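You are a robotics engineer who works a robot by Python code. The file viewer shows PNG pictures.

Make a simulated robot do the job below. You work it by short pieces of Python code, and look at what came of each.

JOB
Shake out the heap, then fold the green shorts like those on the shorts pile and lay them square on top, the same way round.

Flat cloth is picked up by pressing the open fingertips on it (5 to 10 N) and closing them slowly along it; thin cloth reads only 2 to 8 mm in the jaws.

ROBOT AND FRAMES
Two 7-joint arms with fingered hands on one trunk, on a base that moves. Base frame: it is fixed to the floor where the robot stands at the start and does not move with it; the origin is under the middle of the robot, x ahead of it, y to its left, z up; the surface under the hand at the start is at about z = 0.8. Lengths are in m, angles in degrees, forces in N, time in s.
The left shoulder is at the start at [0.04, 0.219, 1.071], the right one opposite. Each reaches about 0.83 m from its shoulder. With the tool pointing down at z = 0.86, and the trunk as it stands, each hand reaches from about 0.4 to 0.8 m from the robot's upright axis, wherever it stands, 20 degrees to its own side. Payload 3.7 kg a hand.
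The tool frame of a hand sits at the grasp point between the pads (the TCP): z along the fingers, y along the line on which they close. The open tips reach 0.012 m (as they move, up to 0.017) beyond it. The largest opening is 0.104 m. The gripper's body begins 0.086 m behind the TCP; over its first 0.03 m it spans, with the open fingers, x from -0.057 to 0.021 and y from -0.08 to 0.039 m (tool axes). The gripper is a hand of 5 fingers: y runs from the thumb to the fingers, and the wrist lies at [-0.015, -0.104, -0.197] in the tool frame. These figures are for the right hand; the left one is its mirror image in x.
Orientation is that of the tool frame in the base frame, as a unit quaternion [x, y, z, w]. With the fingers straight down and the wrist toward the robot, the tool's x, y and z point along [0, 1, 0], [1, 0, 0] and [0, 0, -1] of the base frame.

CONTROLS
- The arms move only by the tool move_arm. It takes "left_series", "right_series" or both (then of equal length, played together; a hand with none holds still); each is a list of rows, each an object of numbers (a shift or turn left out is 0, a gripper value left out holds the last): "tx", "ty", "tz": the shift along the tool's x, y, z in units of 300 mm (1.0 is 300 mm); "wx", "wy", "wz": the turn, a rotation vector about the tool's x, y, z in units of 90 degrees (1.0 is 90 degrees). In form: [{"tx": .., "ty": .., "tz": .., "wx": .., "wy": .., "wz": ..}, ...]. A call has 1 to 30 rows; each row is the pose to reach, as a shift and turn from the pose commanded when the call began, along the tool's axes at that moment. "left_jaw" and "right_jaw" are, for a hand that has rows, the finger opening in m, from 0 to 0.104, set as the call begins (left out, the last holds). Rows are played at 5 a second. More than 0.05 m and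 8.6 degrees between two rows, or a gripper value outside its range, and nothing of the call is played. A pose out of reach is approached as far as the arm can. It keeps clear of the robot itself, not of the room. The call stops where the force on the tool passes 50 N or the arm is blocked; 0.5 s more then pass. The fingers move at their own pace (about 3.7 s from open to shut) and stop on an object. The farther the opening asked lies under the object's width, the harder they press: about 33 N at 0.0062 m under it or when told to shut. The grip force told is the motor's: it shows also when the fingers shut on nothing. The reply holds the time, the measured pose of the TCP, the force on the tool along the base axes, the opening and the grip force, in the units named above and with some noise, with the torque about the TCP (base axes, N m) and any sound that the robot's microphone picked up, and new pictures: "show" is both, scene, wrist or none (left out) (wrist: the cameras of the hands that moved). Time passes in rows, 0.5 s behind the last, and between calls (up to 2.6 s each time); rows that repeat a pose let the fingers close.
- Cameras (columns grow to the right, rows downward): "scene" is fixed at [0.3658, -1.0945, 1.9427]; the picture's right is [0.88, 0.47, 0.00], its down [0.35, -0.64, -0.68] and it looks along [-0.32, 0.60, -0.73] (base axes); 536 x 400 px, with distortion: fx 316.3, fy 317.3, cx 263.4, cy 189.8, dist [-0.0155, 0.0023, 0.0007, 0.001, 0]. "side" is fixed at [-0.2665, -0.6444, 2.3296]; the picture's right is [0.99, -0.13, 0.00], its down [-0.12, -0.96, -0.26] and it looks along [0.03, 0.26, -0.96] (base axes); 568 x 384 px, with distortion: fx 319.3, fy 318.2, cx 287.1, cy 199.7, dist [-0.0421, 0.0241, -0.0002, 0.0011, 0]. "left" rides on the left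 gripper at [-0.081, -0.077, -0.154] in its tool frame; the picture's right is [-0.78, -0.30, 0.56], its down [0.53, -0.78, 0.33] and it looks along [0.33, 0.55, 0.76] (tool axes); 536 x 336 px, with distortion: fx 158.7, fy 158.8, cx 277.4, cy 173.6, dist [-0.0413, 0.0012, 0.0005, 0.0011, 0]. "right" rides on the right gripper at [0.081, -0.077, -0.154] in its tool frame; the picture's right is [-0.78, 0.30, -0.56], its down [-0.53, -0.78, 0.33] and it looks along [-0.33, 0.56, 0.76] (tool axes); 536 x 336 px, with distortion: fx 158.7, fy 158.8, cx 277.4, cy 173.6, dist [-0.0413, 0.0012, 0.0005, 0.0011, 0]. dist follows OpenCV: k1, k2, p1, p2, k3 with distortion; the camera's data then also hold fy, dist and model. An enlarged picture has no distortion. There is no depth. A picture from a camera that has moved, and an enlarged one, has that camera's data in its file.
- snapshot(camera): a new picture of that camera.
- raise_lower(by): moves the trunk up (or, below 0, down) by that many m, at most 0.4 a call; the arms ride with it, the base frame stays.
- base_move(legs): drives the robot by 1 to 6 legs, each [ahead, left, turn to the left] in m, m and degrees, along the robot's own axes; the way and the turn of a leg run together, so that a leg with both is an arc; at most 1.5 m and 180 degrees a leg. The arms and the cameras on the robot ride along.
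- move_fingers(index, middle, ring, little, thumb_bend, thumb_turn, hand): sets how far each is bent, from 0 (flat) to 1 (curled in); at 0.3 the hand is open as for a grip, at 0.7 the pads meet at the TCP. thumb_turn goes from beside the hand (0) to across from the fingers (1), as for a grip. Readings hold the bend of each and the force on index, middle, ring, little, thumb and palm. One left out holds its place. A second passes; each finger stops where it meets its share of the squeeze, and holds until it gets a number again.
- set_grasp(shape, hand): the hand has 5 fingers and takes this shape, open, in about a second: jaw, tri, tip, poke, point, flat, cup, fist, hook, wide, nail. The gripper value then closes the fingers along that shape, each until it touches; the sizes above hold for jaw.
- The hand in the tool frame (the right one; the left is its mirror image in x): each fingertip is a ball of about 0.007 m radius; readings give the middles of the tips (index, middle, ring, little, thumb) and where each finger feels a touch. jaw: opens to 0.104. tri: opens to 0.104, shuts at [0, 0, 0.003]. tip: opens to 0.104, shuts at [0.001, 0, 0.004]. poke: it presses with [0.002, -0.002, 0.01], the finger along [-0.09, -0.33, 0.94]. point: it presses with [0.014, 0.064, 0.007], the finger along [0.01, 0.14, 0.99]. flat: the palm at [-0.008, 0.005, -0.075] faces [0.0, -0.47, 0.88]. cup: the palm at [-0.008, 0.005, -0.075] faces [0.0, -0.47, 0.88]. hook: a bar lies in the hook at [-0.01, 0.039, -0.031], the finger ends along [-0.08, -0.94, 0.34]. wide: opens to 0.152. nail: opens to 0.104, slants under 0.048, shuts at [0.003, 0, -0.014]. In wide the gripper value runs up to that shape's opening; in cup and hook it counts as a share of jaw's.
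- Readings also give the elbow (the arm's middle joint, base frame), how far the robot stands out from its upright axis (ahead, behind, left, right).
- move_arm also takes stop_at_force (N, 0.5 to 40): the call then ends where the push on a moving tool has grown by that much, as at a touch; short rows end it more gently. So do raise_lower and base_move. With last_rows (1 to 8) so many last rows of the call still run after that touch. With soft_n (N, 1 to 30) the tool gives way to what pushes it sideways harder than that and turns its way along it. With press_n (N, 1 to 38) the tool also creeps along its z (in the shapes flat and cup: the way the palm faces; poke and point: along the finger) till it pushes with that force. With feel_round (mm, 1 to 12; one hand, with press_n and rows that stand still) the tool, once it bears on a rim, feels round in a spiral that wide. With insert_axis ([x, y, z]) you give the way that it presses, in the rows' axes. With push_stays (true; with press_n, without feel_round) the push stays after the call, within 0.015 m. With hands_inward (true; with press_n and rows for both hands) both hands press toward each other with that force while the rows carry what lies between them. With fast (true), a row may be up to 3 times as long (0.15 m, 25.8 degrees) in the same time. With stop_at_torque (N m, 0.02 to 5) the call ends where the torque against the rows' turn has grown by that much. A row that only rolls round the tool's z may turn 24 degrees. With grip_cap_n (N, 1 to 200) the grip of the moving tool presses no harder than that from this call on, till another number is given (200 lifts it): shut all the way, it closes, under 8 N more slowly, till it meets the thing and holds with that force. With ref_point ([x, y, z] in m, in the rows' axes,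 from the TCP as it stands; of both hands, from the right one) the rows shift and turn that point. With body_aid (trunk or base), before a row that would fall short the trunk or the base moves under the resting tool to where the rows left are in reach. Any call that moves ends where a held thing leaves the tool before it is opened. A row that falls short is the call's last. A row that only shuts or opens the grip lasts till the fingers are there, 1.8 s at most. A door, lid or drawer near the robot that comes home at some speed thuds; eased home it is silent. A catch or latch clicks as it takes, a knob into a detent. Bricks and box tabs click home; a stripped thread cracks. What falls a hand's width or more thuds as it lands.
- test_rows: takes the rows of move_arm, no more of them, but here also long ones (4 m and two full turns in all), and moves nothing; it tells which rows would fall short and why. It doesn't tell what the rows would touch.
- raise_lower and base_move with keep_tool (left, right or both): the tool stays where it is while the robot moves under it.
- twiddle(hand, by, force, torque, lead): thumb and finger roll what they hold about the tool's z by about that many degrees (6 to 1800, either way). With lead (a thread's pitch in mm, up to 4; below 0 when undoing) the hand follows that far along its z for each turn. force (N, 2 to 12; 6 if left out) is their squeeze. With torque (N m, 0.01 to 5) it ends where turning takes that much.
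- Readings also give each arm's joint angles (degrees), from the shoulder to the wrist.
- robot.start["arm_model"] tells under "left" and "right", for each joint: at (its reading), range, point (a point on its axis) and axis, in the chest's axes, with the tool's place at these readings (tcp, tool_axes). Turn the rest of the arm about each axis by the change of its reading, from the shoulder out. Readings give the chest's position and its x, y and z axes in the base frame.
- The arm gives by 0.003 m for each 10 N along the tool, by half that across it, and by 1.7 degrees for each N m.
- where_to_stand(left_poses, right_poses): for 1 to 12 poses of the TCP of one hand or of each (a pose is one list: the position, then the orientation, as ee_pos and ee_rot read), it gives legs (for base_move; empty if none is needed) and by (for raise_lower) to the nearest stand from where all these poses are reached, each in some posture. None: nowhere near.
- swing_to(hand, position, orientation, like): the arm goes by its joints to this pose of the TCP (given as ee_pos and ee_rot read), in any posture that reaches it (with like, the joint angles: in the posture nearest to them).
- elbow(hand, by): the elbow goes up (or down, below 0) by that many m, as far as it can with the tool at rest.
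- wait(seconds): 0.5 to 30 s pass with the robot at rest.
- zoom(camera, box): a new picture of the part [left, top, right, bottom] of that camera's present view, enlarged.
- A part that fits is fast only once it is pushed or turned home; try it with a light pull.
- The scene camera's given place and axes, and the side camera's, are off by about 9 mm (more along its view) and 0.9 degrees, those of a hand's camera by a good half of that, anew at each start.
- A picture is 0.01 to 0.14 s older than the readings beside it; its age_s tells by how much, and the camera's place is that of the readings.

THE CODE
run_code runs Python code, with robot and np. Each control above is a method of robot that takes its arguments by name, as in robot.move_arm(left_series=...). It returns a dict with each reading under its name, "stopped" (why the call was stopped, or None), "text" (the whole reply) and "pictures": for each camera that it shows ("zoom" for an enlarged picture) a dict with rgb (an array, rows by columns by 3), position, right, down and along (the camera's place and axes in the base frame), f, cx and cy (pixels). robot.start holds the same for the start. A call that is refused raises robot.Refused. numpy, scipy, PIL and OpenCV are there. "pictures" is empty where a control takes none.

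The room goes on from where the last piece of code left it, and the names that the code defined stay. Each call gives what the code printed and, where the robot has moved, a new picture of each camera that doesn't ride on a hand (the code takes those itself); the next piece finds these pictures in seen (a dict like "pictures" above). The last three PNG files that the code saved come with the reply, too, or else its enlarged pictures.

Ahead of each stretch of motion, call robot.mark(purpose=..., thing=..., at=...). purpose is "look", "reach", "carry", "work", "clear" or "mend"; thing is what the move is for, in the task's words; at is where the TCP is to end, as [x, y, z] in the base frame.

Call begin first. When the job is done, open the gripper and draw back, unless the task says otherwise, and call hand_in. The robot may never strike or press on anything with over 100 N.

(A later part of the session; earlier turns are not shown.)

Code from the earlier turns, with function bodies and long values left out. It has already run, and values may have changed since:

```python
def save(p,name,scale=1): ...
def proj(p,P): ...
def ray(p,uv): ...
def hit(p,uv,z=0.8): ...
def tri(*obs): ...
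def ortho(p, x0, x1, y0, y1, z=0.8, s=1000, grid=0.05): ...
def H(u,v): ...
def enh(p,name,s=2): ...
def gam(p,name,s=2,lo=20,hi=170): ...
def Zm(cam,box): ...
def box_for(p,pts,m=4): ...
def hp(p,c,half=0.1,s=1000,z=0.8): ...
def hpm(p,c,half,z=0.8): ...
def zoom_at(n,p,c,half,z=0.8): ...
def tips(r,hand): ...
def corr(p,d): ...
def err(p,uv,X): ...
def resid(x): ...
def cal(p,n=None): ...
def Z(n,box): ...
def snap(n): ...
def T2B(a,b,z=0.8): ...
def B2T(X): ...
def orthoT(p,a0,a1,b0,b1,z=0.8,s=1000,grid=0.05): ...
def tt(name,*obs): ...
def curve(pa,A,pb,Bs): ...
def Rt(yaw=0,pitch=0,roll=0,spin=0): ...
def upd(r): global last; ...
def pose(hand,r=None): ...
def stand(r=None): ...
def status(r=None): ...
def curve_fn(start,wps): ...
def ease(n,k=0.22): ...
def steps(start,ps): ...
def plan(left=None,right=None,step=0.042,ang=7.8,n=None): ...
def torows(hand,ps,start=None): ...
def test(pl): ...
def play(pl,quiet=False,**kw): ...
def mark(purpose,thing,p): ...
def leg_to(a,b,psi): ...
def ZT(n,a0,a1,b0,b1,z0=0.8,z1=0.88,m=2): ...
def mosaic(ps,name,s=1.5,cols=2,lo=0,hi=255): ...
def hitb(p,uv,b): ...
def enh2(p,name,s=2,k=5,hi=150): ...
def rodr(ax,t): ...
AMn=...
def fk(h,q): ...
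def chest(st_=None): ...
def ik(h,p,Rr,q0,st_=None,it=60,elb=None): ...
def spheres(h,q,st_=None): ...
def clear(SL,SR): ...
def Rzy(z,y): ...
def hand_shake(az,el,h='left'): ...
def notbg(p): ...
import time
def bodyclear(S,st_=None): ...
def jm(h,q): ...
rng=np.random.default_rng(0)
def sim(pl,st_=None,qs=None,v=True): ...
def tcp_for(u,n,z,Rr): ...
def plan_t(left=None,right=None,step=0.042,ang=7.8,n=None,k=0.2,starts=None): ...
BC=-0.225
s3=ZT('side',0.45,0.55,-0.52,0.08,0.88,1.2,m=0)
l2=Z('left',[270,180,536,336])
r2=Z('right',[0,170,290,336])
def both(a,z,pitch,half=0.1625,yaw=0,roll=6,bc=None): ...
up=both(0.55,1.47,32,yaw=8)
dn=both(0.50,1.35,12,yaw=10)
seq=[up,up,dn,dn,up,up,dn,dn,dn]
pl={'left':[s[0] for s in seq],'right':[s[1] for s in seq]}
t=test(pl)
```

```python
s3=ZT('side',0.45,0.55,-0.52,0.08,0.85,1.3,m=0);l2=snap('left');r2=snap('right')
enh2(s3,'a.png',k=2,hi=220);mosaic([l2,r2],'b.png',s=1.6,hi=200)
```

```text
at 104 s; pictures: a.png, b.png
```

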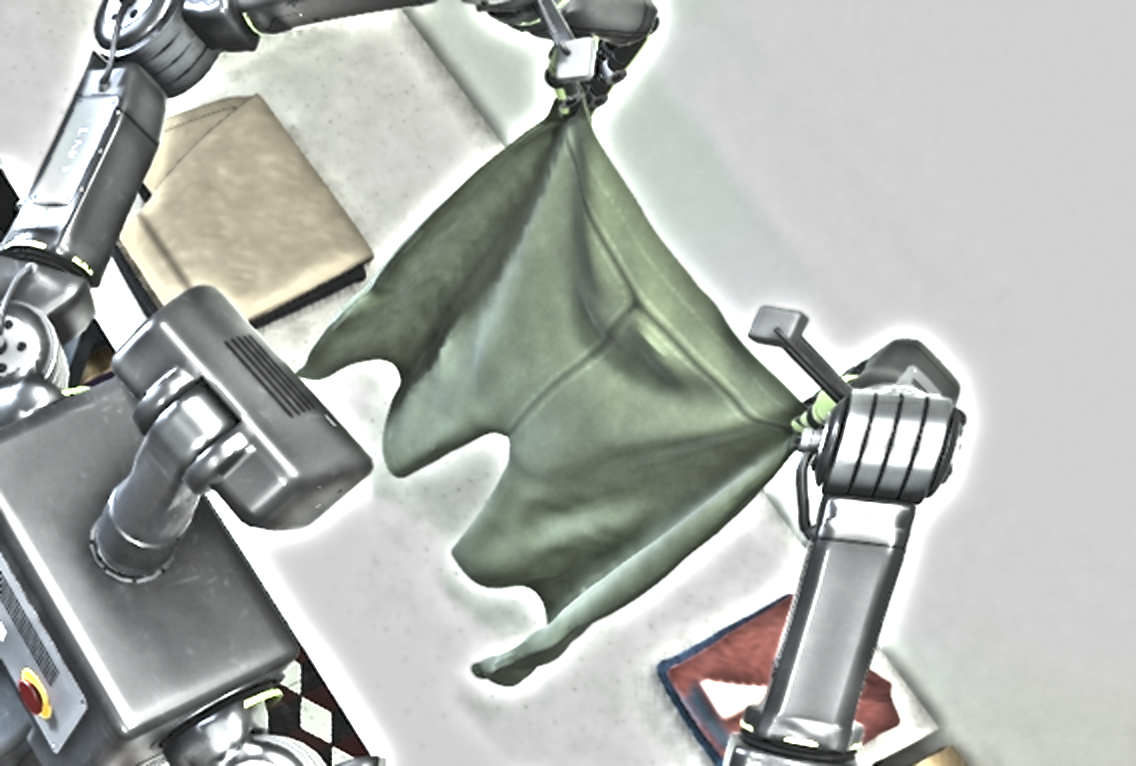

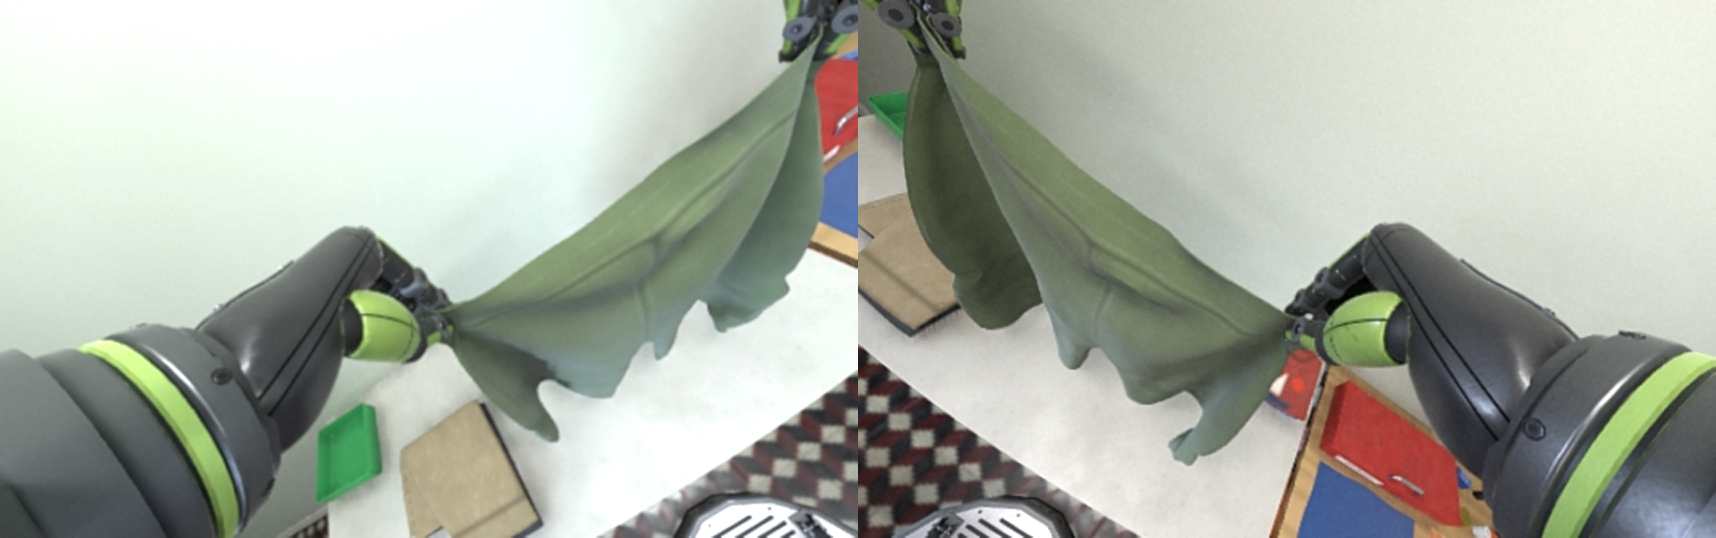

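```python
a=ZT('scene',0.42,0.56,-0.46,-0.36,0.85,1.02,m=0);b=ZT('left',0.42,0.56,-0.46,-0.36,0.85,1.02,m=0);c=ZT('right',0.42,0.56,-0.06,0.04,0.85,1.02,m=0);d=ZT('side',0.42,0.56,-0.46,-0.36,0.85,1.02,m=0)
e=ZT('right',0.42,0.56,-0.46,-0.36,0.85,1.02,m=0);f=ZT('left',0.42,0.56,-0.06,0.04,0.85,1.02,m=0)
mosaic([enh2(x,None,s=1,k=3,hi=170) for x in(a,b,d,e)],'a.png',s=1.3);mosaic([enh2(x,None,s=1,k=3,hi=170) for x in(c,f)],'b.png',s=1.3)
```

```text
at 111 s; pictures: a.png, b.png
```

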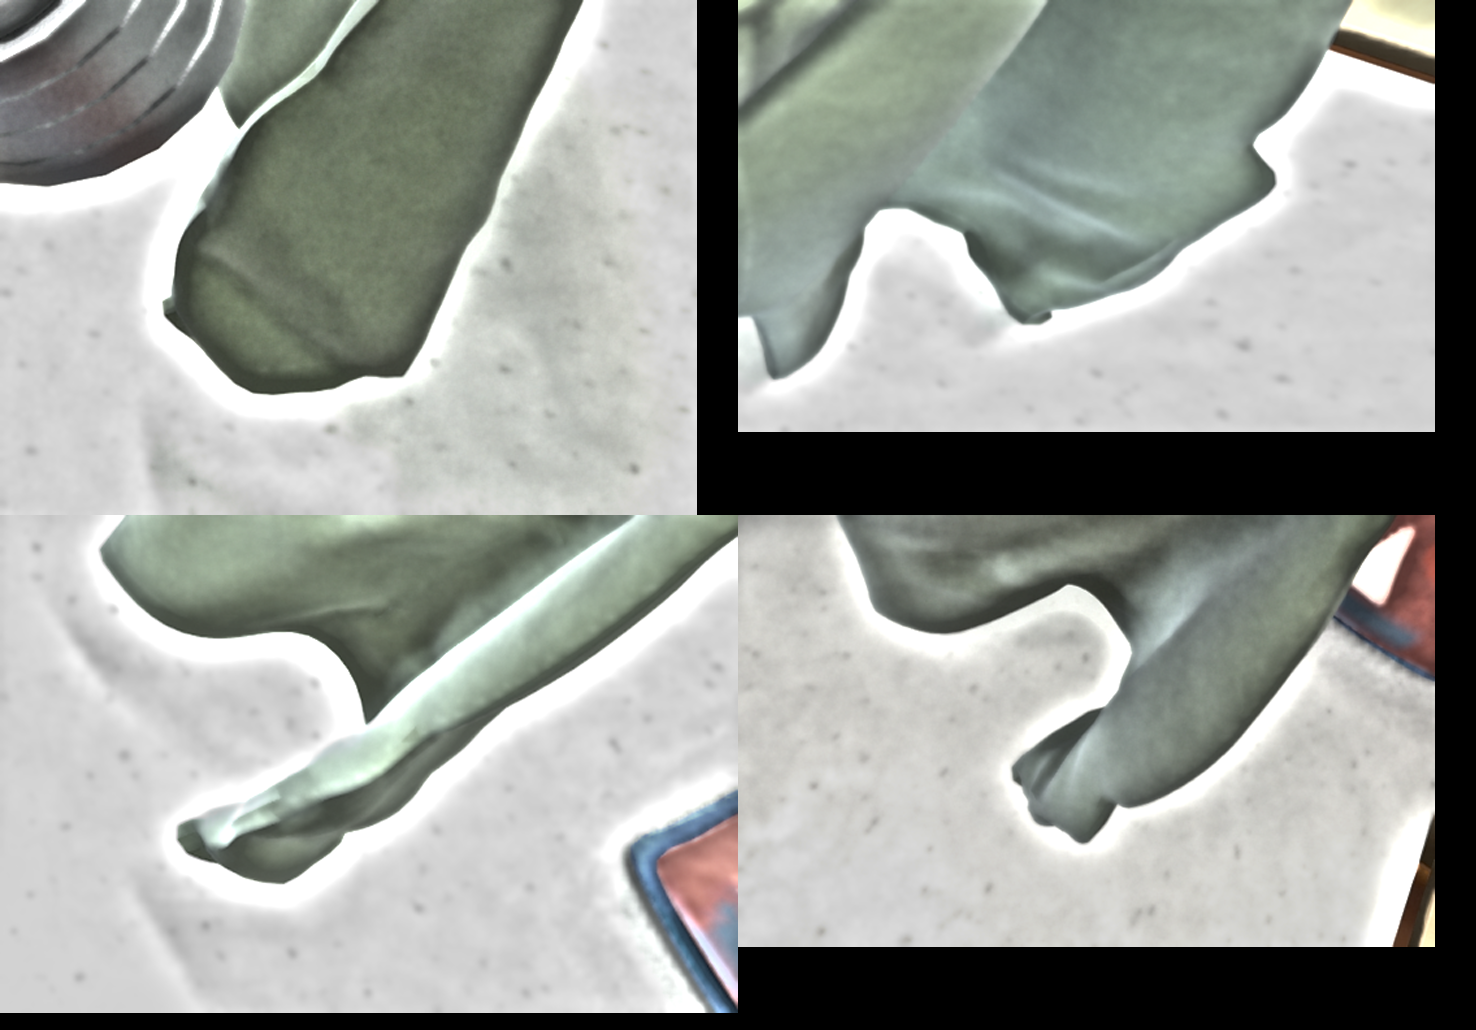

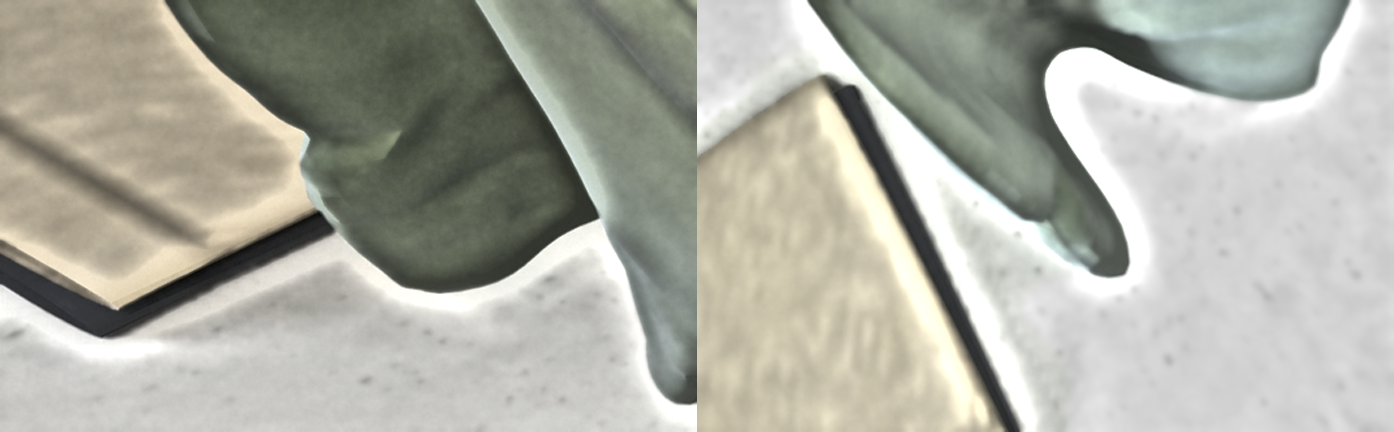

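```python
qLn=np.array([95,55,-60,100,70,-90,45.]);qRn=np.array([95,45,-75,95,-100,80,-125.])
def arc(P,Q,hh,t):
    th=np.pi*t;return np.array([P[0]+(Q[0]-P[0])*t,(P[1]+Q[1])/2+(P[1]-Q[1])/2*np.cos(th),0.815+hh*np.sin(th)])
def evalfold(st_,far,yf,yn,pf,pn,P1,Q1,P2,Q2):
    near='left' if far=='right' else 'right';q={'left':qLn.copy(),'right':qRn.copy()};cl=1;mj=99;bc=1
    for t in(0,0.3,0.5,0.7,1):
        for h,p,Rr in((far,arc(P1,Q1,0.13,t),Rt(yf[0]+(yf[1]-yf[0])*t,pf)),(near,arc(P2,Q2,0.21,t),Rt(yn[0]+(yn[1]-yn[0])*t,pn))):
            q[h],e1,e2=ik(h,p,Rr,q[h],st_,it=22 if t else 35)
            if e1>0.002 or e2>1.5:return None
            mj=min(mj,jm(h,q[h]))
        SL,SR=spheres('left',q['left'],st_),spheres('right',q['right'],st_)
        cl=min(cl,clear(SL,SR));bc=min(bc,bodyclear(SL,st_),bodyclear(SR,st_),SL[:12,2].min()-0.85,SR[:12,2].min()-0.85)
    return cl,bc,mj
P1,Q1,P2,Q2=(0.785,-0.38),(0.785,-0.06),(0.37,-0.48),(0.37,0.04)
res=[];t0=time.time();N=0
while time.time()-t0<50:
    far=rng.choice(['left','right']);s=1 if far=='right' else -1;N+=1
    st_=(rng.uniform(-0.08,0.07),-0.22-s*rng.uniform(-0.05,0.35),s*rng.uniform(10,60),rng.choice([0.95,1.07,1.15]))
    y0=rng.uniform(45,90);y1=rng.uniform(20,90);y2=rng.uniform(30,90);y3=rng.uniform(20,90)
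    yf=(s*y0,s*y1);yn=(-s*y2,-s*y3)
    o=evalfold(st_,far,yf,yn,0,0,P1,Q1,P2,Q2)
    if o:res.append((min(o[0],o[1]+0.02),o,far,np.round(st_,2),np.round(yf),np.round(yn)))
res.sort(key=lambda x:-x[0]);print(N,len(res))
for x in res[:20]:print(np.round(x[1],3),*x[2:])
```

```text
4274 0
at 111 s; pictures: none, as the robot has not moved
```

```python
def evalfold2(st_,dl,yf,yn,P1,Q1,P2,Q2,v=False):
    q={'left':qLn.copy(),'right':qRn.copy()};cl=1;mj=99;bc=1;ext=99
    for t,hf,hn in((0,0,0),(1,0,0),(0.5,0.10,0.19)):
        pf=np.array([P1[0],P1[1]+t*(Q1[1]-P1[1]-dl),0.812+hf]);pn=np.array([P2[0],P2[1]+t*(Q2[1]-P2[1]-dl),0.812+hn])
        for h,p,Rr in(('right',pf,Rt(yf[0]+(yf[1]-yf[0])*t)),('left',pn,Rt(yn[0]+(yn[1]-yn[0])*t))):
            q[h],e1,e2=ik(h,p,Rr,q[h],st_,it=30,elb=st_[3]+0.05)
            if v:print(t,h,q[h].round(),round(e1,3))
            if e1>0.002 or e2>1.5:return None
            mj=min(mj,jm(h,q[h]))
        SL,SR=spheres('left',q['left'],st_),spheres('right',q['right'],st_)
        cl=min(cl,clear(SL,SR));bc=min(bc,bodyclear(SL,st_),bodyclear(SR,st_),SL[:12,2].min()-0.85,SR[:12,2].min()-0.85)
    return cl,bc,mj
res=[];t0=time.time();N=0
while time.time()-t0<55:
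    N+=1
    st_=(rng.uniform(0.0,0.075),rng.uniform(-0.8,-0.35),rng.uniform(25,80),rng.choice([1.0,1.07]))
    dl=rng.choice([0.1,0.2,0.3]);yf=(rng.uniform(55,90),rng.uniform(45,90));yn=(-rng.uniform(20,90),-rng.uniform(20,90)) if rng.random()<0.5 else (rng.uniform(45,90),rng.uniform(45,90))
    o=evalfold2(st_,dl,yf,yn,P1,Q1,P2,Q2)
    if o:res.append((min(o[0],o[1]+0.02,o[2]/150),o,dl,np.round(st_,2),np.round(yf),np.round(yn)))
res.sort(key=lambda x:-x[0]);print(N,len(res))
for d in(0.1,0.2,0.3):
    for x in [x for x in res if x[2]==d][:8]:print(np.round(x[1],3),*x[2:])
```

```text
5460 0
at 111 s; pictures: none, as the robot has not moved
```

```python
for st_ in((0.07,-0.65,50,1.07),(0.07,-0.75,70,1.07),(0.07,-0.5,40,1.0)):
    print(st_)
    for h,p,y in(('right',(0.785,-0.38,0.812),70),('right',(0.785,-0.38,0.812),45),('left',(0.37,-0.48,0.812),-30),('left',(0.37,-0.48,0.812),-70),('left',(0.37,-0.48,0.812),60),('left',(0.37,-0.25,0.812),-30),('left',(0.37,-0.25,0.812),60)):
        q,e1,e2=ik(h,p,Rt(y),qLn if h=='left' else qRn,st_,it=60);print('  ',h,p,y,q.round(),round(e1,3),round(e2,1))
```

```text
(0.07, -0.65, 50, 1.07)
   right (0.785, -0.38, 0.812) 70 [  77.   41.  -73.   45.  -90.   54. -170.] 0.022 32.5
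   right (0.785, -0.38, 0.812) 45 [  88.   45.  -99.   59. -102.   46. -153.] 0.0 0.0
   left (0.37, -0.48, 0.812) -30 [ 71.  14. -84. 113.  62. -63.  19.] 0.0 0.0
   left (0.37, -0.48, 0.812) -70 [ 71.   9. -79.  96.  94. -69. -39.] 0.0 0.0
   left (0.37, -0.48, 0.812) 60 [  91.  -12. -102.  108.   59. -102.  130.] 0.0 0.0
   left (0.37, -0.25, 0.812) -30 [ 70.  29. -72.  87.  90. -64. -29.] 0.0 0.0
   left (0.37, -0.25, 0.812) 60 [ 79.  21. -89. 103.  43. -91.  92.] 0.0 0.0
(0.07, -0.75, 70, 1.07)
   right (0.785, -0.38, 0.812) 70 [  74.   60.  -73.   51.  -90.   51. -170.] 0.016 24.0
   right (0.785, -0.38, 0.812) 45 [  81.   62.  -88.   62. -110.   50. -148.] 0.0 0.0
   left (0.37, -0.48, 0.812) -30 [ 73.   0. -82.  87.  83. -61. -18.] 0.0 0.0
   left (0.37, -0.48, 0.812) -70 [ 75. -11. -80.  63. 105. -81. -70.] 0.0 0.0
   left (0.37, -0.48, 0.812) 60 [ 83. -14. -96.  96.  46. -93. 100.] 0.0 0.0
   left (0.37, -0.25, 0.812) -30 [ 82. -19. -66.   8.  99. -77. -80.] 0.002 0.4
   left (0.37, -0.25, 0.812) 60 [ 78.  -2. -85.  68.  44. -73.  64.] 0.0 0.0
(0.07, -0.5, 40, 1.0)
   right (0.785, -0.38, 0.812) 70 [  79.   49.  -66.   58.  -89.   66. -170.] 0.024 35.5
   right (0.785, -0.38, 0.812) 45 [  94.   54.  -95.   73.  -98.   53. -163.] 0.0 0.0
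   left (0.37, -0.48, 0.812) -30 [ 85.  -2. -85. 119.  59. -73.  53.] 0.0 0.0
   left (0.37, -0.48, 0.812) -70 [ 80.  -0. -80. 107.  86. -66.  -5.] 0.0 0.0
   left (0.37, -0.48, 0.812) 60 [117. -21. -97. 100.  90. -97. 147.] 0.065 9.2
   left (0.37, -0.25, 0.812) -30 [ 76.  34. -72. 118.  77. -67.  12.] 0.0 0.0
   left (0.37, -0.25, 0.812) 60 [ 104.   11. -101.  119.   69.  -99.  127.] 0.0 0.0
at 111 s; pictures: none, as the robot has not moved
```

```python
qRf=np.array([95,45,-75,95,80,-80,55.])
def evalfold2(st_,dl,far,yf,yn,P1,Q1,P2,Q2,flip=False,v=False):
    near='left' if far=='right' else 'right'
    q={'left':qLn.copy(),'right':(qRf if flip else qRn).copy()};cl=1;mj=99;bc=1
    for t,hf,hn in((0,0,0),(1,0,0),(0.5,0.10,0.19)):
        pf=np.array([P1[0],P1[1]+t*(Q1[1]-P1[1]-dl),0.812+hf]);pn=np.array([P2[0],P2[1]+t*(Q2[1]-P2[1]-dl),0.812+hn])
        for h,p,Rr in((far,pf,Rt(yf[0]+(yf[1]-yf[0])*t)),(near,pn,Rt(yn[0]+(yn[1]-yn[0])*t))):
            c,Rc_=chest(st_);w=Rc_.T@(p+Rr@np.array([-0.015 if h=='right' else 0.015,-0.104,-0.197])-c)
            if not v and not 0.22<np.linalg.norm(w-AMn[h]['pt'][1])<0.6:return None
            q[h],e1,e2=ik(h,p,Rr,q[h],st_,it=28,elb=st_[3]+0.05)
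            if v:print(t,h,q[h].round(),round(e1,3))
            if e1>0.002 or e2>1.5:return None
            mj=min(mj,jm(h,q[h]))
        SL,SR=spheres('left',q['left'],st_),spheres('right',q['right'],st_)
        cl=min(cl,clear(SL,SR));bc=min(bc,bodyclear(SL,st_),bodyclear(SR,st_),SL[:12,2].min()-0.85,SR[:12,2].min()-0.85)
    return cl,bc,mj
res=[];t0=time.time();N=0
while time.time()-t0<100:
    N+=1
    st_=(rng.uniform(0.0,0.075),rng.uniform(-0.8,-0.3),rng.uniform(25,80),rng.choice([1.0,1.07]))
    dl=rng.choice([0,0.1,0.2,0.3]);mode=rng.integers(3)
    yf=[(-rng.uniform(45,90),-rng.uniform(30,90)),(rng.uniform(55,90),rng.uniform(45,90)),(rng.uniform(35,50),rng.uniform(35,60))][mode]
    yn=(-rng.uniform(30,90),-rng.uniform(20,90)) if rng.random()<0.5 else (rng.uniform(45,90),rng.uniform(45,90))
    o=evalfold2(st_,dl,'right',yf,yn,P1,Q1,P2,Q2,flip=mode==1)
    if o:res.append((min(o[0],o[1]+0.02,o[2]/150),o,dl,mode,np.round(st_,2),np.round(yf),np.round(yn)))
res.sort(key=lambda x:-x[0]);print(N,len(res))
for d in(0,0.1,0.2,0.3):
  for m in range(3):
    for x in [x for x in res if x[2]==d and x[3]==m][:4]:print(np.round(x[1],3),*x[2:])
```

```text
12791 329
[0.098 0.025 8.09 ] 0.1 1 [ 0.07 -0.39 35.93  1.07] [83. 61.] [-84. -63.]
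[0.124 0.046 5.968] 0.1 1 [ 0.07 -0.47 51.31  1.07] [75. 47.] [-86. -61.]
[0.109 0.017 8.746] 0.1 1 [ 0.06 -0.44 43.62  1.07] [88. 53.] [-71. -76.]
[0.068 0.014 5.058] 0.1 1 [ 0.07 -0.37 35.    1.07] [81. 52.] [-63. -90.]
[0.155 0.083 7.125] 0.1 2 [ 6.000e-02 -5.500e-01  6.182e+01  1.070e+00] [39. 47.] [-78. -33.]
[0.108 0.074 6.088] 0.1 2 [ 5.00e-02 -5.30e-01  5.84e+01  1.00e+00] [35. 37.] [-78. -44.]
[0.079 0.023 6.066] 0.1 2 [ 0.07 -0.42 43.43  1.  ] [41. 43.] [-82. -41.]
[0.047 0.016 5.841] 0.1 2 [ 0.06 -0.37 33.56  1.  ] [37. 42.] [-61. -47.]
[0.109 0.088 6.198] 0.2 0 [ 0.07 -0.57 64.67  1.07] [-77. -34.] [-78. -23.]
[0.041 0.026 8.378] 0.2 0 [ 0.06 -0.4  34.52  1.  ] [-59. -32.] [-89. -30.]
[0.021 0.012 8.484] 0.2 0 [ 0.07 -0.36 29.14  1.  ] [-48. -39.] [-59. -41.]
[0.031 0.035 2.872] 0.2 0 [ 5.00e-02 -4.80e-01  5.45e+01  1.00e+00] [-89. -41.] [-74. -22.]
[ 0.207  0.134 23.24 ] 0.2 1 [ 0.07 -0.67 62.    1.07] [85. 49.] [-54. -21.]
[ 0.169  0.133 23.044] 0.2 1 [ 0.07 -0.63 55.18  1.  ] [65. 63.] [-77. -35.]
[ 0.197  0.116 20.046] 0.2 1 [ 0.07 -0.63 61.35  1.07] [79. 56.] [-63. -49.]
[ 0.152  0.099 22.711] 0.2 1 [ 0.07 -0.59 54.53  1.  ] [76. 68.] [-65. -68.]
[ 0.167  0.114 20.287] 0.2 2 [ 0.06 -0.62 59.04  1.  ] [42. 37.] [-61. -35.]
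[ 0.111  0.075 14.863] 0.2 2 [ 0.07 -0.48 41.8   1.  ] [39. 39.] [-88. -68.]
[ 0.159  0.064 12.803] 0.2 2 [ 4.000e-02 -5.400e-01  5.481e+01  1.070e+00] [40. 43.] [-62. -26.]
[ 0.164  0.091 11.444] 0.2 2 [ 2.000e-02 -5.300e-01  4.755e+01  1.070e+00] [37. 37.] [-65. -21.]
[0.101 0.082 8.889] 0.3 0 [ 2.000e-02 -5.300e-01  5.462e+01  1.070e+00] [-52. -35.] [-68. -80.]
[ 0.058  0.045 14.178] 0.3 0 [ 2.000e-02 -5.100e-01  4.792e+01  1.000e+00] [-45. -42.] [-44. -71.]
[0.064 0.037 8.642] 0.3 0 [ 0.06 -0.46 47.36  1.  ] [-49. -52.] [-76. -84.]
[0.139 0.1   8.59 ] 0.3 0 [ 7.000e-02 -6.300e-01  7.031e+01  1.070e+00] [-54. -59.] [-64. -32.]
[ 0.21   0.152 28.412] 0.3 1 [ 0.07 -0.66 52.59  1.07] [66. 70.] [-76. -22.]
[ 0.177  0.144 23.89 ] 0.3 1 [ 5.00e-02 -6.40e-01  5.26e+01  1.07e+00] [82. 61.] [-77. -62.]
[ 0.18   0.13  30.213] 0.3 1 [ 0.07 -0.66 52.61  1.  ] [77. 58.] [-73. -33.]
[ 0.149  0.127 27.893] 0.3 1 [ 0.07 -0.62 49.46  1.  ] [90. 76.] [-73. -60.]
[ 0.197  0.136 23.73 ] 0.3 2 [ 0.07 -0.68 63.55  1.  ] [38. 37.] [-55. -32.]
[ 0.213  0.138 22.763] 0.3 2 [ 0.06 -0.64 53.95  1.07] [36. 43.] [-64. -31.]
[ 0.216  0.114 25.923] 0.3 2 [ 0.06 -0.63 52.82  1.07] [40. 36.] [-52. -74.]
[ 0.13   0.121 16.055] 0.3 2 [ 0.07 -0.78 66.58  1.  ] [43. 41.] [45. 49.]
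at 111 s; pictures: none, as the robot has not moved
```

```python
mark('carry','green shorts',(0.25,-0.383,1.35))
r=upd(robot.base_move(legs=[[-0.25,0.004,0]]));status()
mark('carry','green shorts',(0.25,-0.383,1.18))
r=upd(robot.raise_lower(by=-0.17));status()
s1=ZT('scene',0.1,0.4,-0.55,0.1,0.65,1.2,m=0);s3=ZT('side',0.1,0.4,-0.55,0.1,0.65,1.2,m=0)
mosaic([s1,s3,snap('left'),snap('right')],'a.png',s=1.5,hi=230)
```

```text
t 113.4 stopped None stand [-0.272 -0.22  -0.1  ] chest z 1.2203
  left [ 0.2548 -0.0576  1.3508] z [ 0.18 -0.13 -0.97] y [ 0.97 -0.16  0.2 ] F [ 0.6 -0.7 -0.6] w 0.0 g 32.6 ff [0.0, 0.0, 0.0, 0.0, 0.0, 0.1] elbow [0.01 0.18 1.32] q [110.8, 38.9, -60.1, 89.4, 77.3, -92.7, 41.1]
  right [ 0.2547 -0.3826  1.3516] z [ 0.19  0.14 -0.97] y [0.96 0.17 0.21] F [-0.1  0.3 -0.8] w 0.0 g 32.1 ff [0.1, 0.0, 0.0, 0.1, 0.0, 0.0] elbow [-0.02 -0.64  1.36] q [121.5, 42.2, -76.7, 89.5, -93.7, 82.7, -137.8]
t 116.4 stopped None stand [-0.272 -0.22  -0.1  ] chest z 1.0506
  left [ 0.256  -0.0576  1.1808] z [ 0.18 -0.14 -0.97] y [ 0.96 -0.17  0.2 ] F [ 0.3 -0.2 -0.7] w 0.0 g 32.9 ff [0.1, 0.0, 0.0, 0.0, 0.0, 0.0] elbow [0.01 0.18 1.15] q [110.8, 38.8, -60.2, 89.2, 77.3, -92.6, 41.0]
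  right [ 0.256  -0.382   1.1817] z [ 0.19  0.14 -0.97] y [0.96 0.17 0.21] F [-0.1  0.  -0.7] w 0.0 g 32.5 ff [0.0, 0.0, 0.0, 0.1, 0.1, 0.0] elbow [-0.02 -0.64  1.18] q [121.5, 42.0, -76.7, 89.2, -93.7, 82.7, -137.9]
at 118 s; pictures: scene, side, a.png
```

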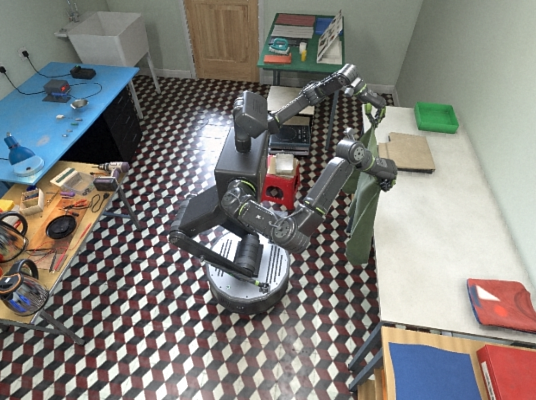

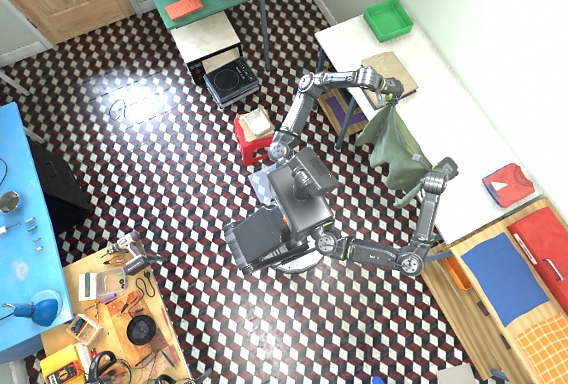

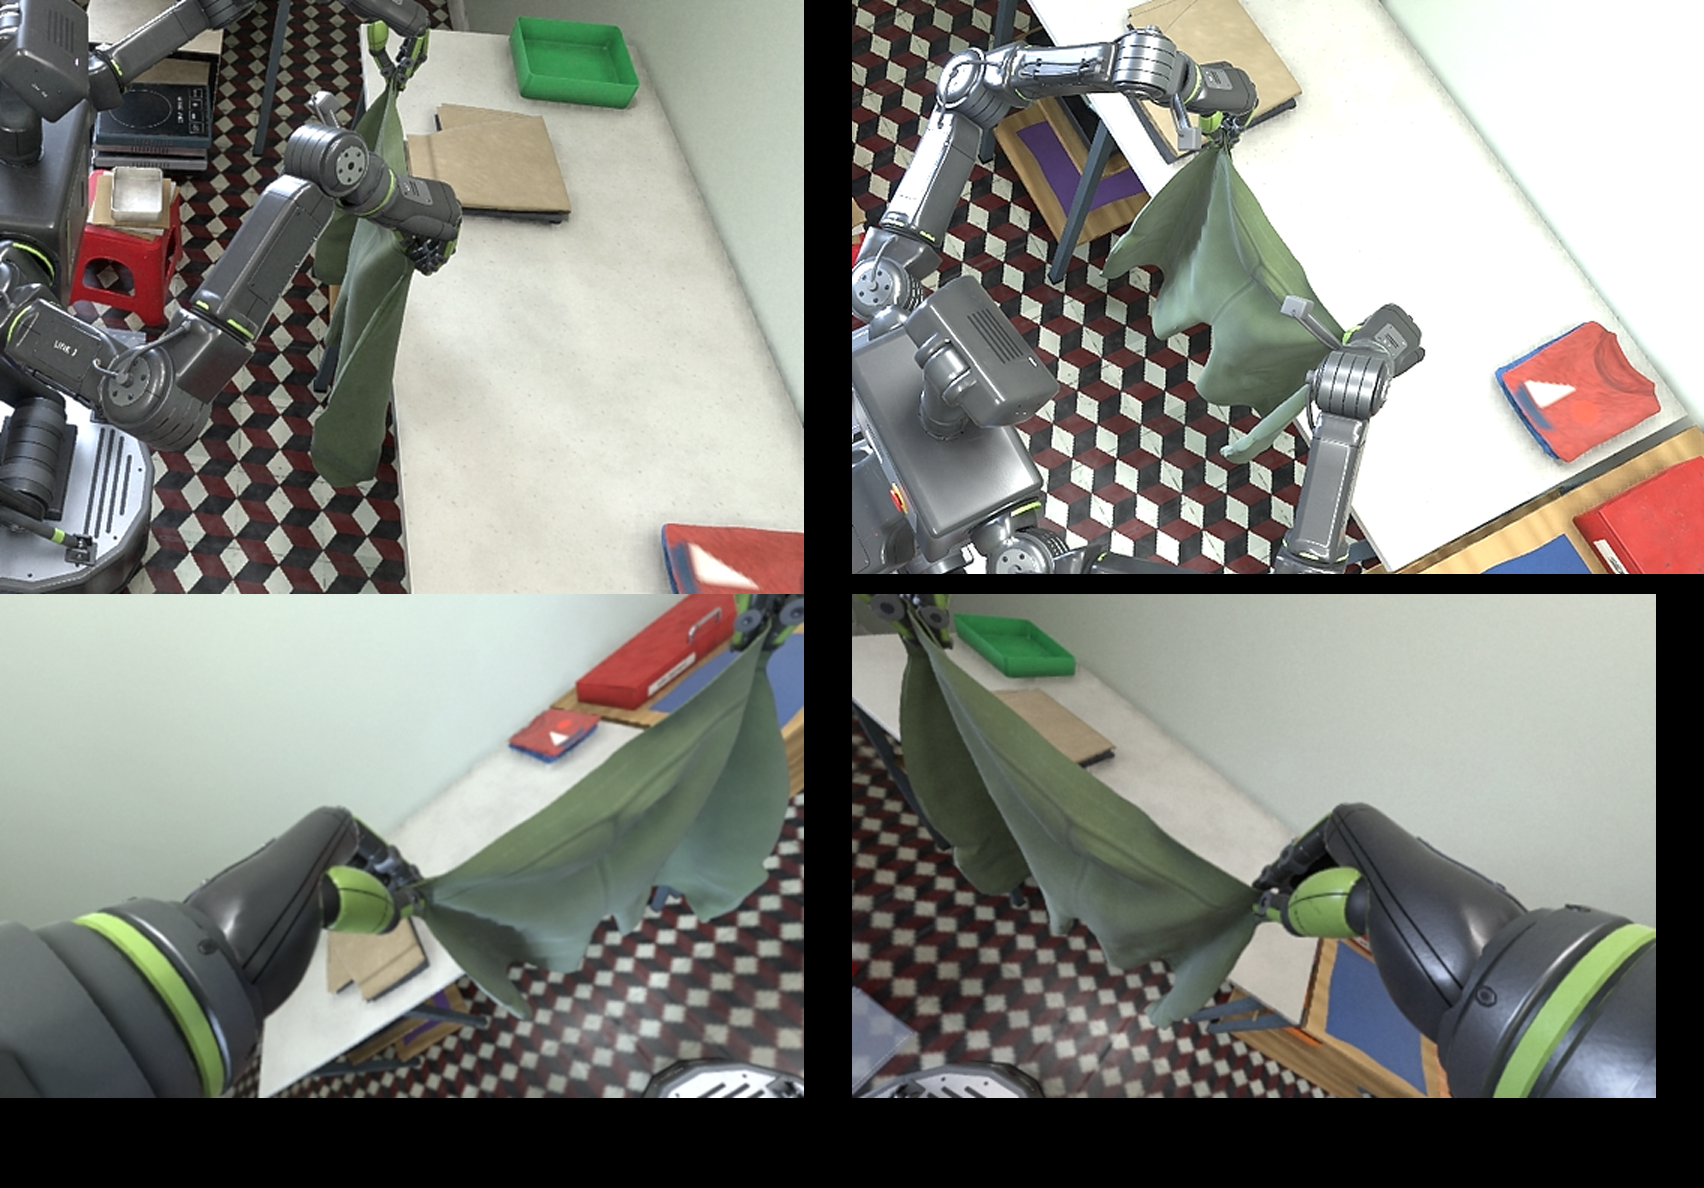

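```python
BC=-0.22
W=[(0.62,both(0.27,0.91,6,yaw=8,roll=5)),(0.78,both(0.33,0.855,3,yaw=5,roll=4)),(1,both(0.44,0.85,2,yaw=3,roll=3))]
pl=plan_t(left=[(t,*w[0]) for t,w in W],right=[(t,*w[1]) for t,w in W],step=0.034)
t=test(pl)
if 'every row' in t['text']:
    mark('work','spread the green shorts on the table',W[-1][1][1][0])
    r=play(pl)
    s1=ZT('scene',0.2,0.5,-0.55,0.1,0.5,0.9,m=0);s3=ZT('side',0.2,0.5,-0.55,0.1,0.5,0.9,m=0)
    mosaic([s1,s3,snap('left'),snap('right')],'a.png',s=1.5,hi=230)
```

```text
every row is in reach
left fingertips at the last pose, as now bent (base frame): [[0.444, 0.084, 0.845], [0.433, 0.102, 0.845], [0.427, 0.115, 0.847], [0.425, 0.131, 0.859], [0.433, 0.087, 0.847]]
right fingertips at the last pose, as now bent (base frame): [[0.546, -0.208, 0.845], [0.547, -0.229, 0.844], [0.552, -0.243, 0.848], [0.559, -0.258, 0.859], [0.536, -0.219, 0.845]]
rows 21
t 126.1 stopped None stand [-0.272 -0.22  -0.1  ] chest z 1.0495
  left [ 0.439  -0.0566  0.8501] z [ 0.03 -0.06 -1.  ] y [ 1.   -0.06  0.03] F [-0.9 -0.3 -0.4] w 0.0 g 33.3 ff [0.0, 0.1, 0.1, 0.1, 0.0, 0.0] elbow [0.07 0.11 1.02] q [82.5, 23.0, -74.0, 54.8, 60.4, -60.8, 31.4]
  right [ 0.4398 -0.382   0.8496] z [ 0.04  0.05 -1.  ] y [1.   0.05 0.04] F [-2.   0.1 -0.5] w 0.0 g 32.9 ff [0.0, 0.1, 0.0, 0.0, 0.0, 0.0] elbow [ 0.07 -0.55  1.05] q [89.5, 23.5, -90.3, 54.9, -109.3, 54.0, -144.1]
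["left joints allow a turn about the tool's z of: [40.0, -60.0]", "right joints allow a turn about the tool's z of: [60.0, -10.0]"]
at 128 s; pictures: scene, side, a.png
```

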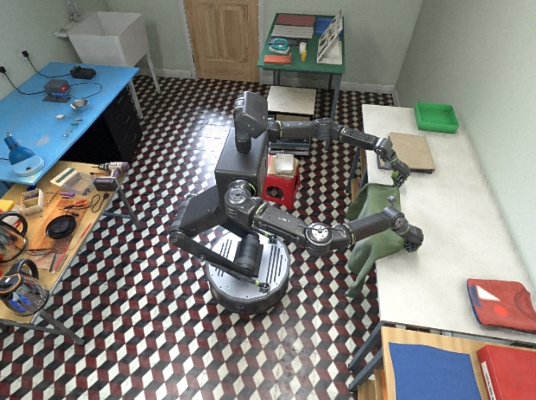

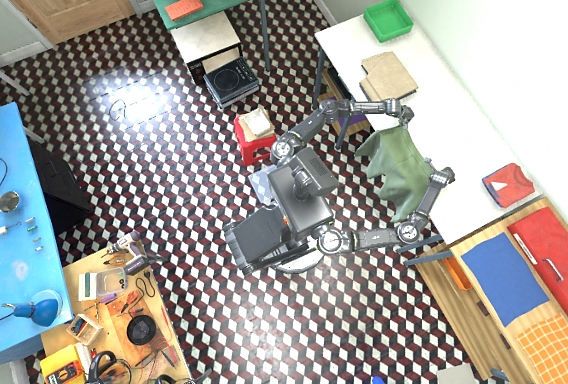

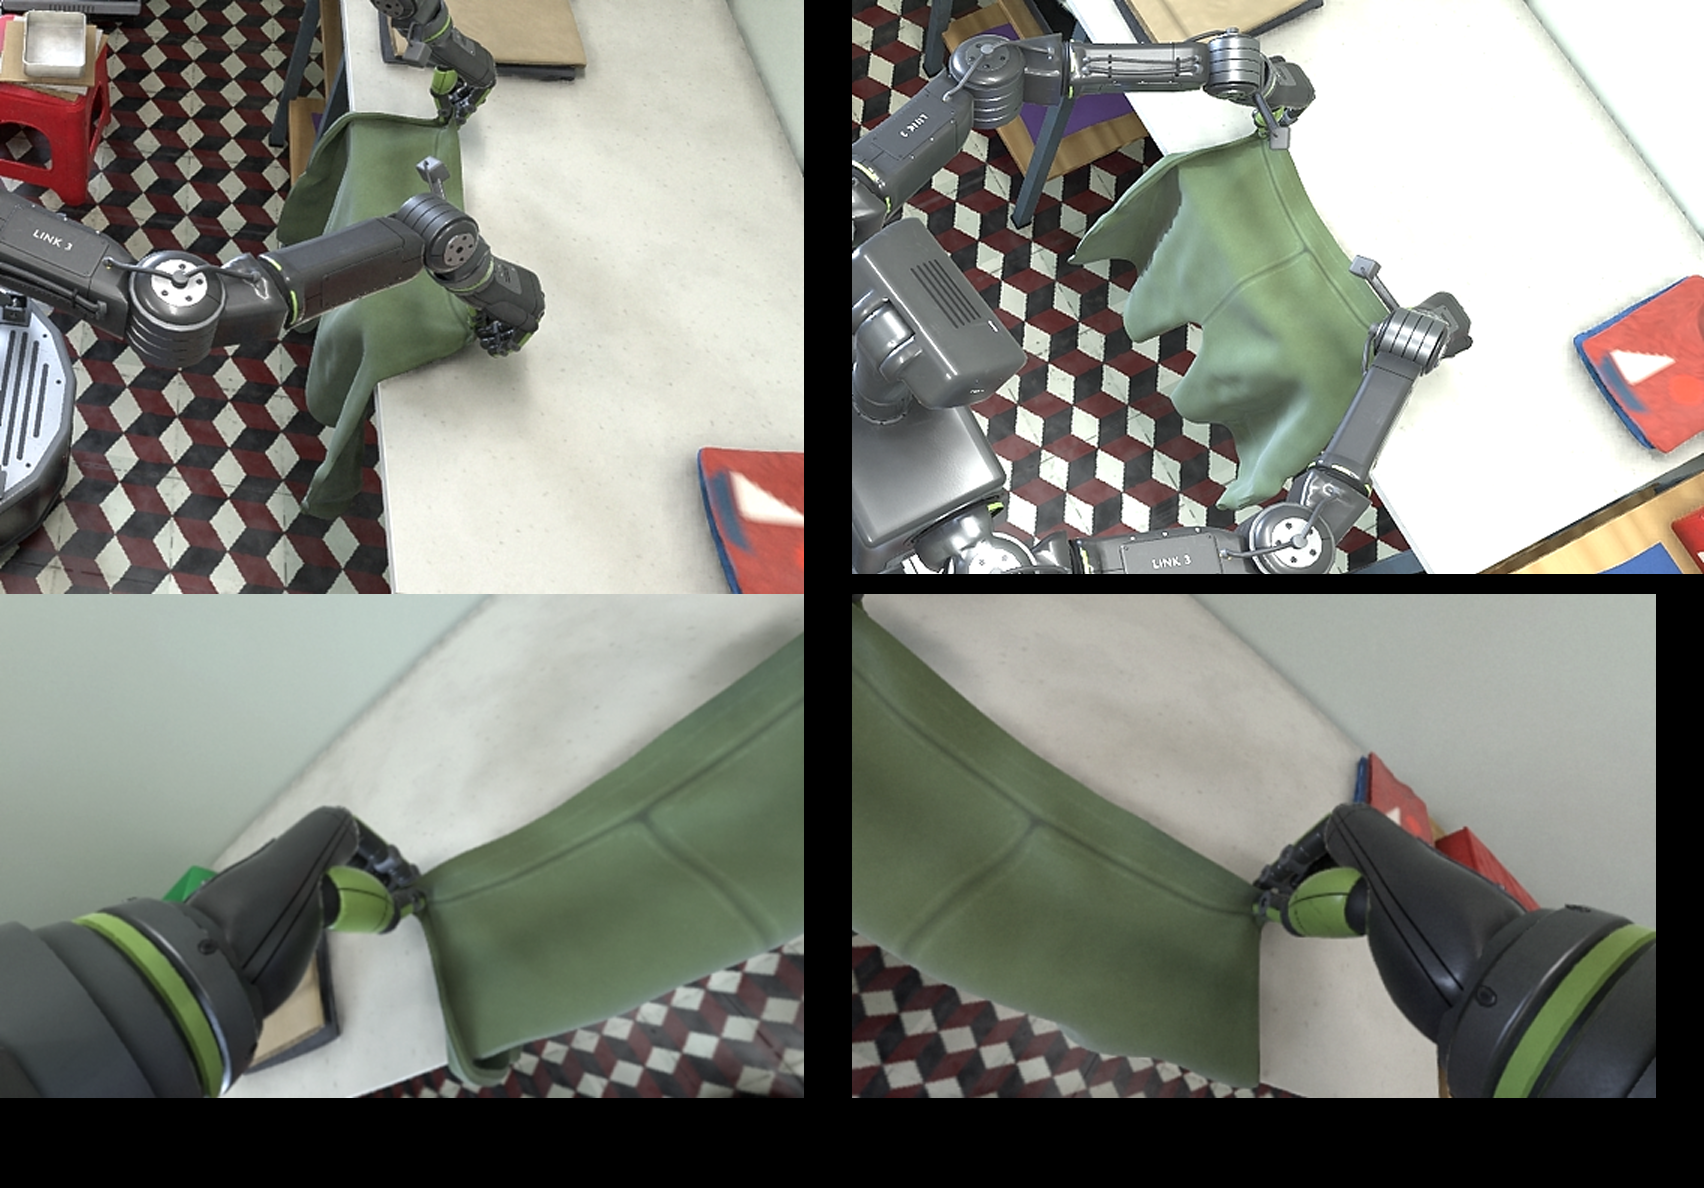

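```python
s1=ZT('scene',0.24,0.45,-0.14,0.04,0.68,0.86,m=0);s3=ZT('side',0.24,0.45,-0.14,0.04,0.62,0.86,m=0);l2=Z('left',[250,200,420,336])
enh2(s1,'a.png',k=2,hi=170);enh2(s3,'b.png',k=2,hi=220);enh2(l2,'c.png',k=2,hi=150)
```

```text
at 132 s; pictures: a.png, b.png, c.png
```

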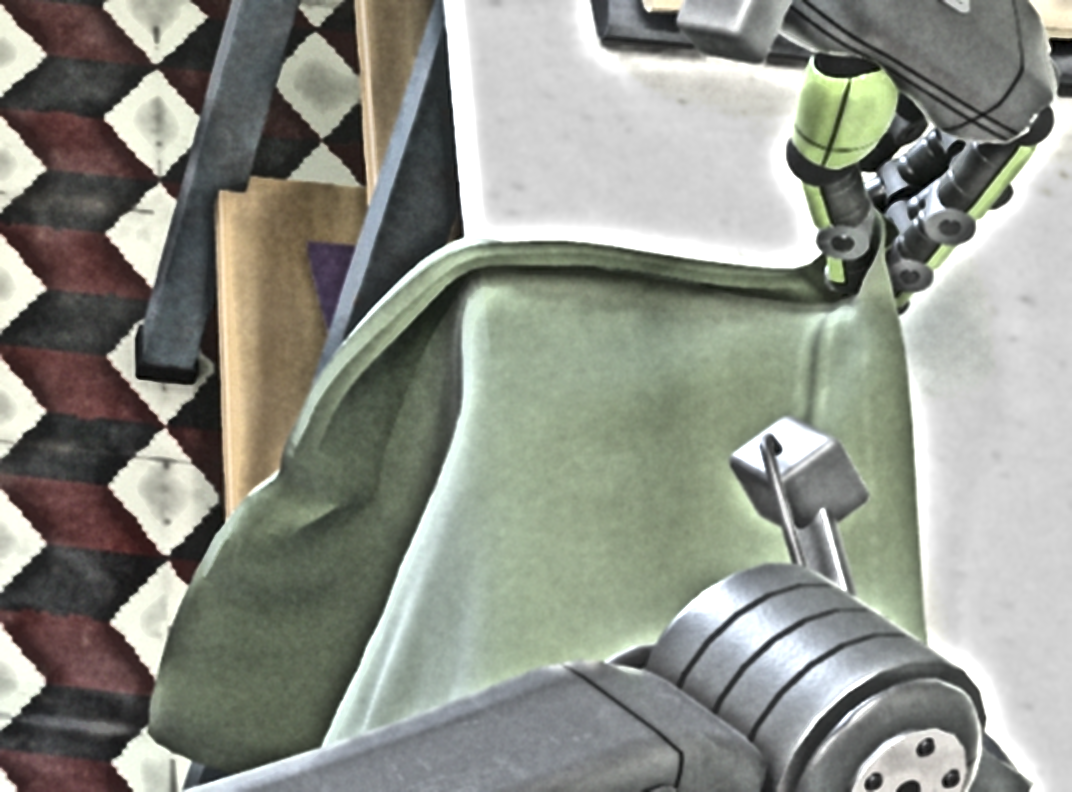

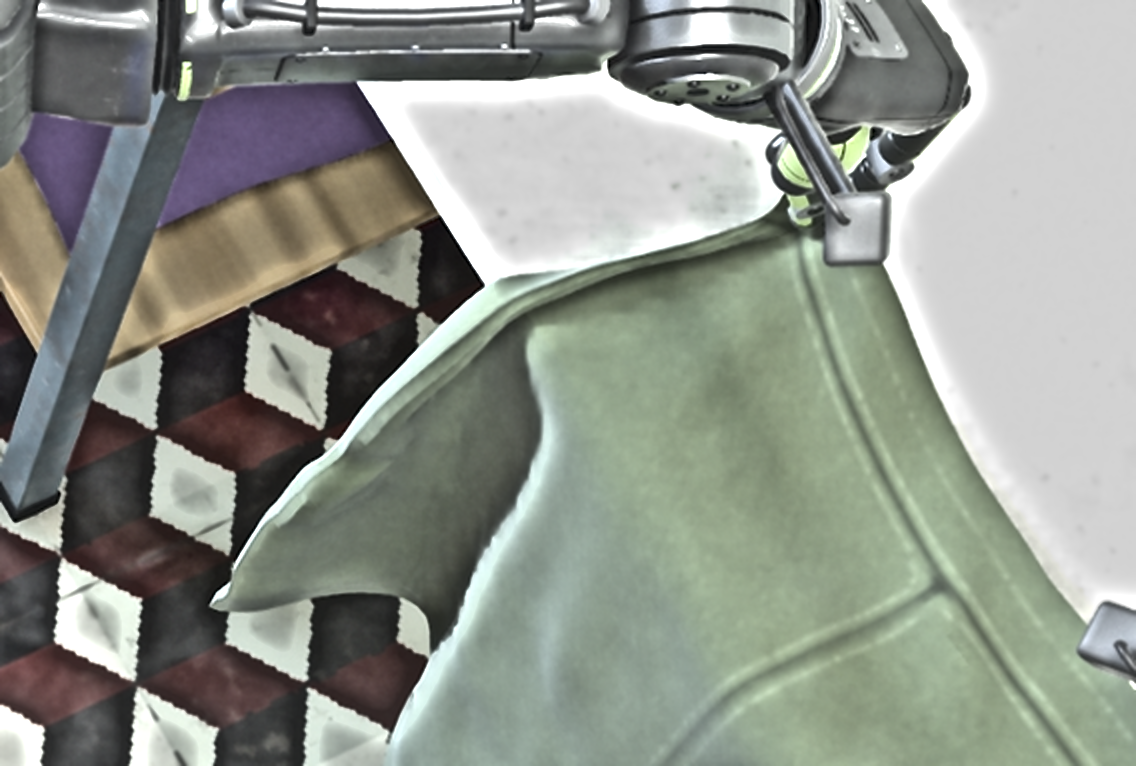

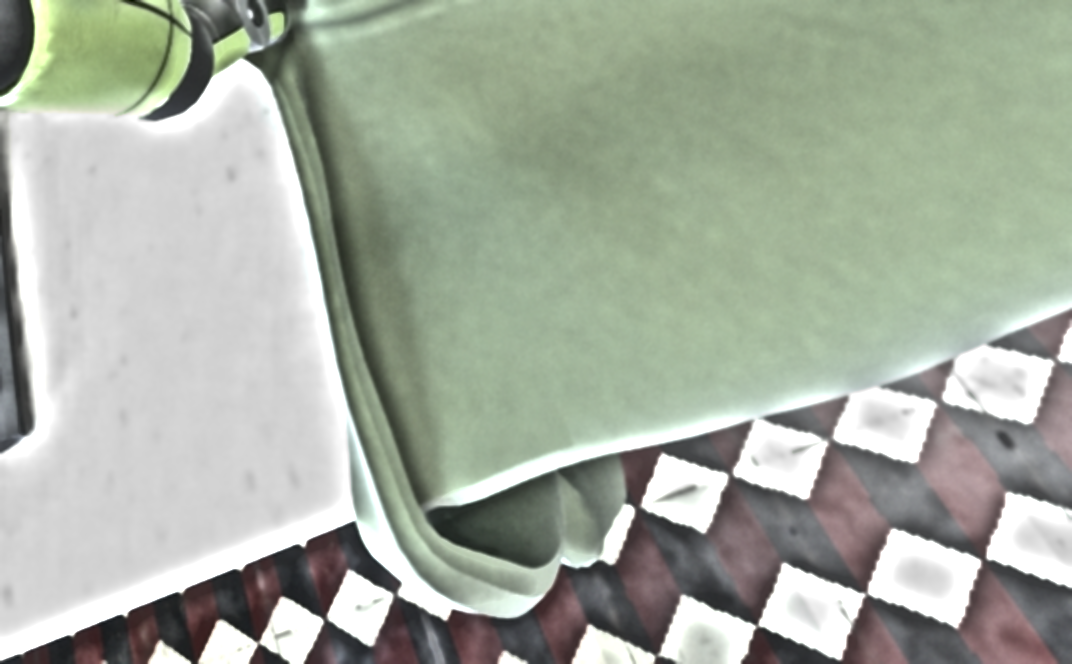

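```python
mark('work','spread the green shorts on the table',(0.56,-0.382,0.85))
r=upd(robot.base_move(legs=[[0.12,0,0]]));status()
s1=ZT('scene',0.24,0.58,-0.5,0.06,0.68,0.86,m=0);s3=ZT('side',0.24,0.58,-0.5,0.06,0.62,0.86,m=0)
mosaic([enh2(s1,None,s=1,k=1.5,hi=190),enh2(s3,None,s=1,k=1.5,hi=230),snap('left'),snap('right')],'a.png',s=1.5)
```

```text
t 133.9 stopped None stand [-0.152 -0.22  -0.5  ] chest z 1.0495
  left [ 0.5609 -0.0592  0.8495] z [ 0.03 -0.06 -1.  ] y [ 1.   -0.06  0.03] F [-0.3 -0.1  0. ] w 0.0 g 33.5 ff [0.1, 0.1, 0.2, 0.0, 0.0, 0.1] elbow [0.19 0.1  1.02] q [82.5, 23.0, -74.1, 54.8, 60.3, -60.7, 31.5]
  right [ 0.5608 -0.385   0.8492] z [ 0.04  0.05 -1.  ] y [1.   0.05 0.04] F [-0.7 -0.3 -0.6] w 0.0 g 32.5 ff [0.1, 0.0, 0.1, 0.0, 0.0, 0.0] elbow [ 0.19 -0.55  1.05] q [89.5, 23.5, -90.4, 54.9, -109.4, 53.9, -144.1]
at 136 s; pictures: scene, side, a.png
```

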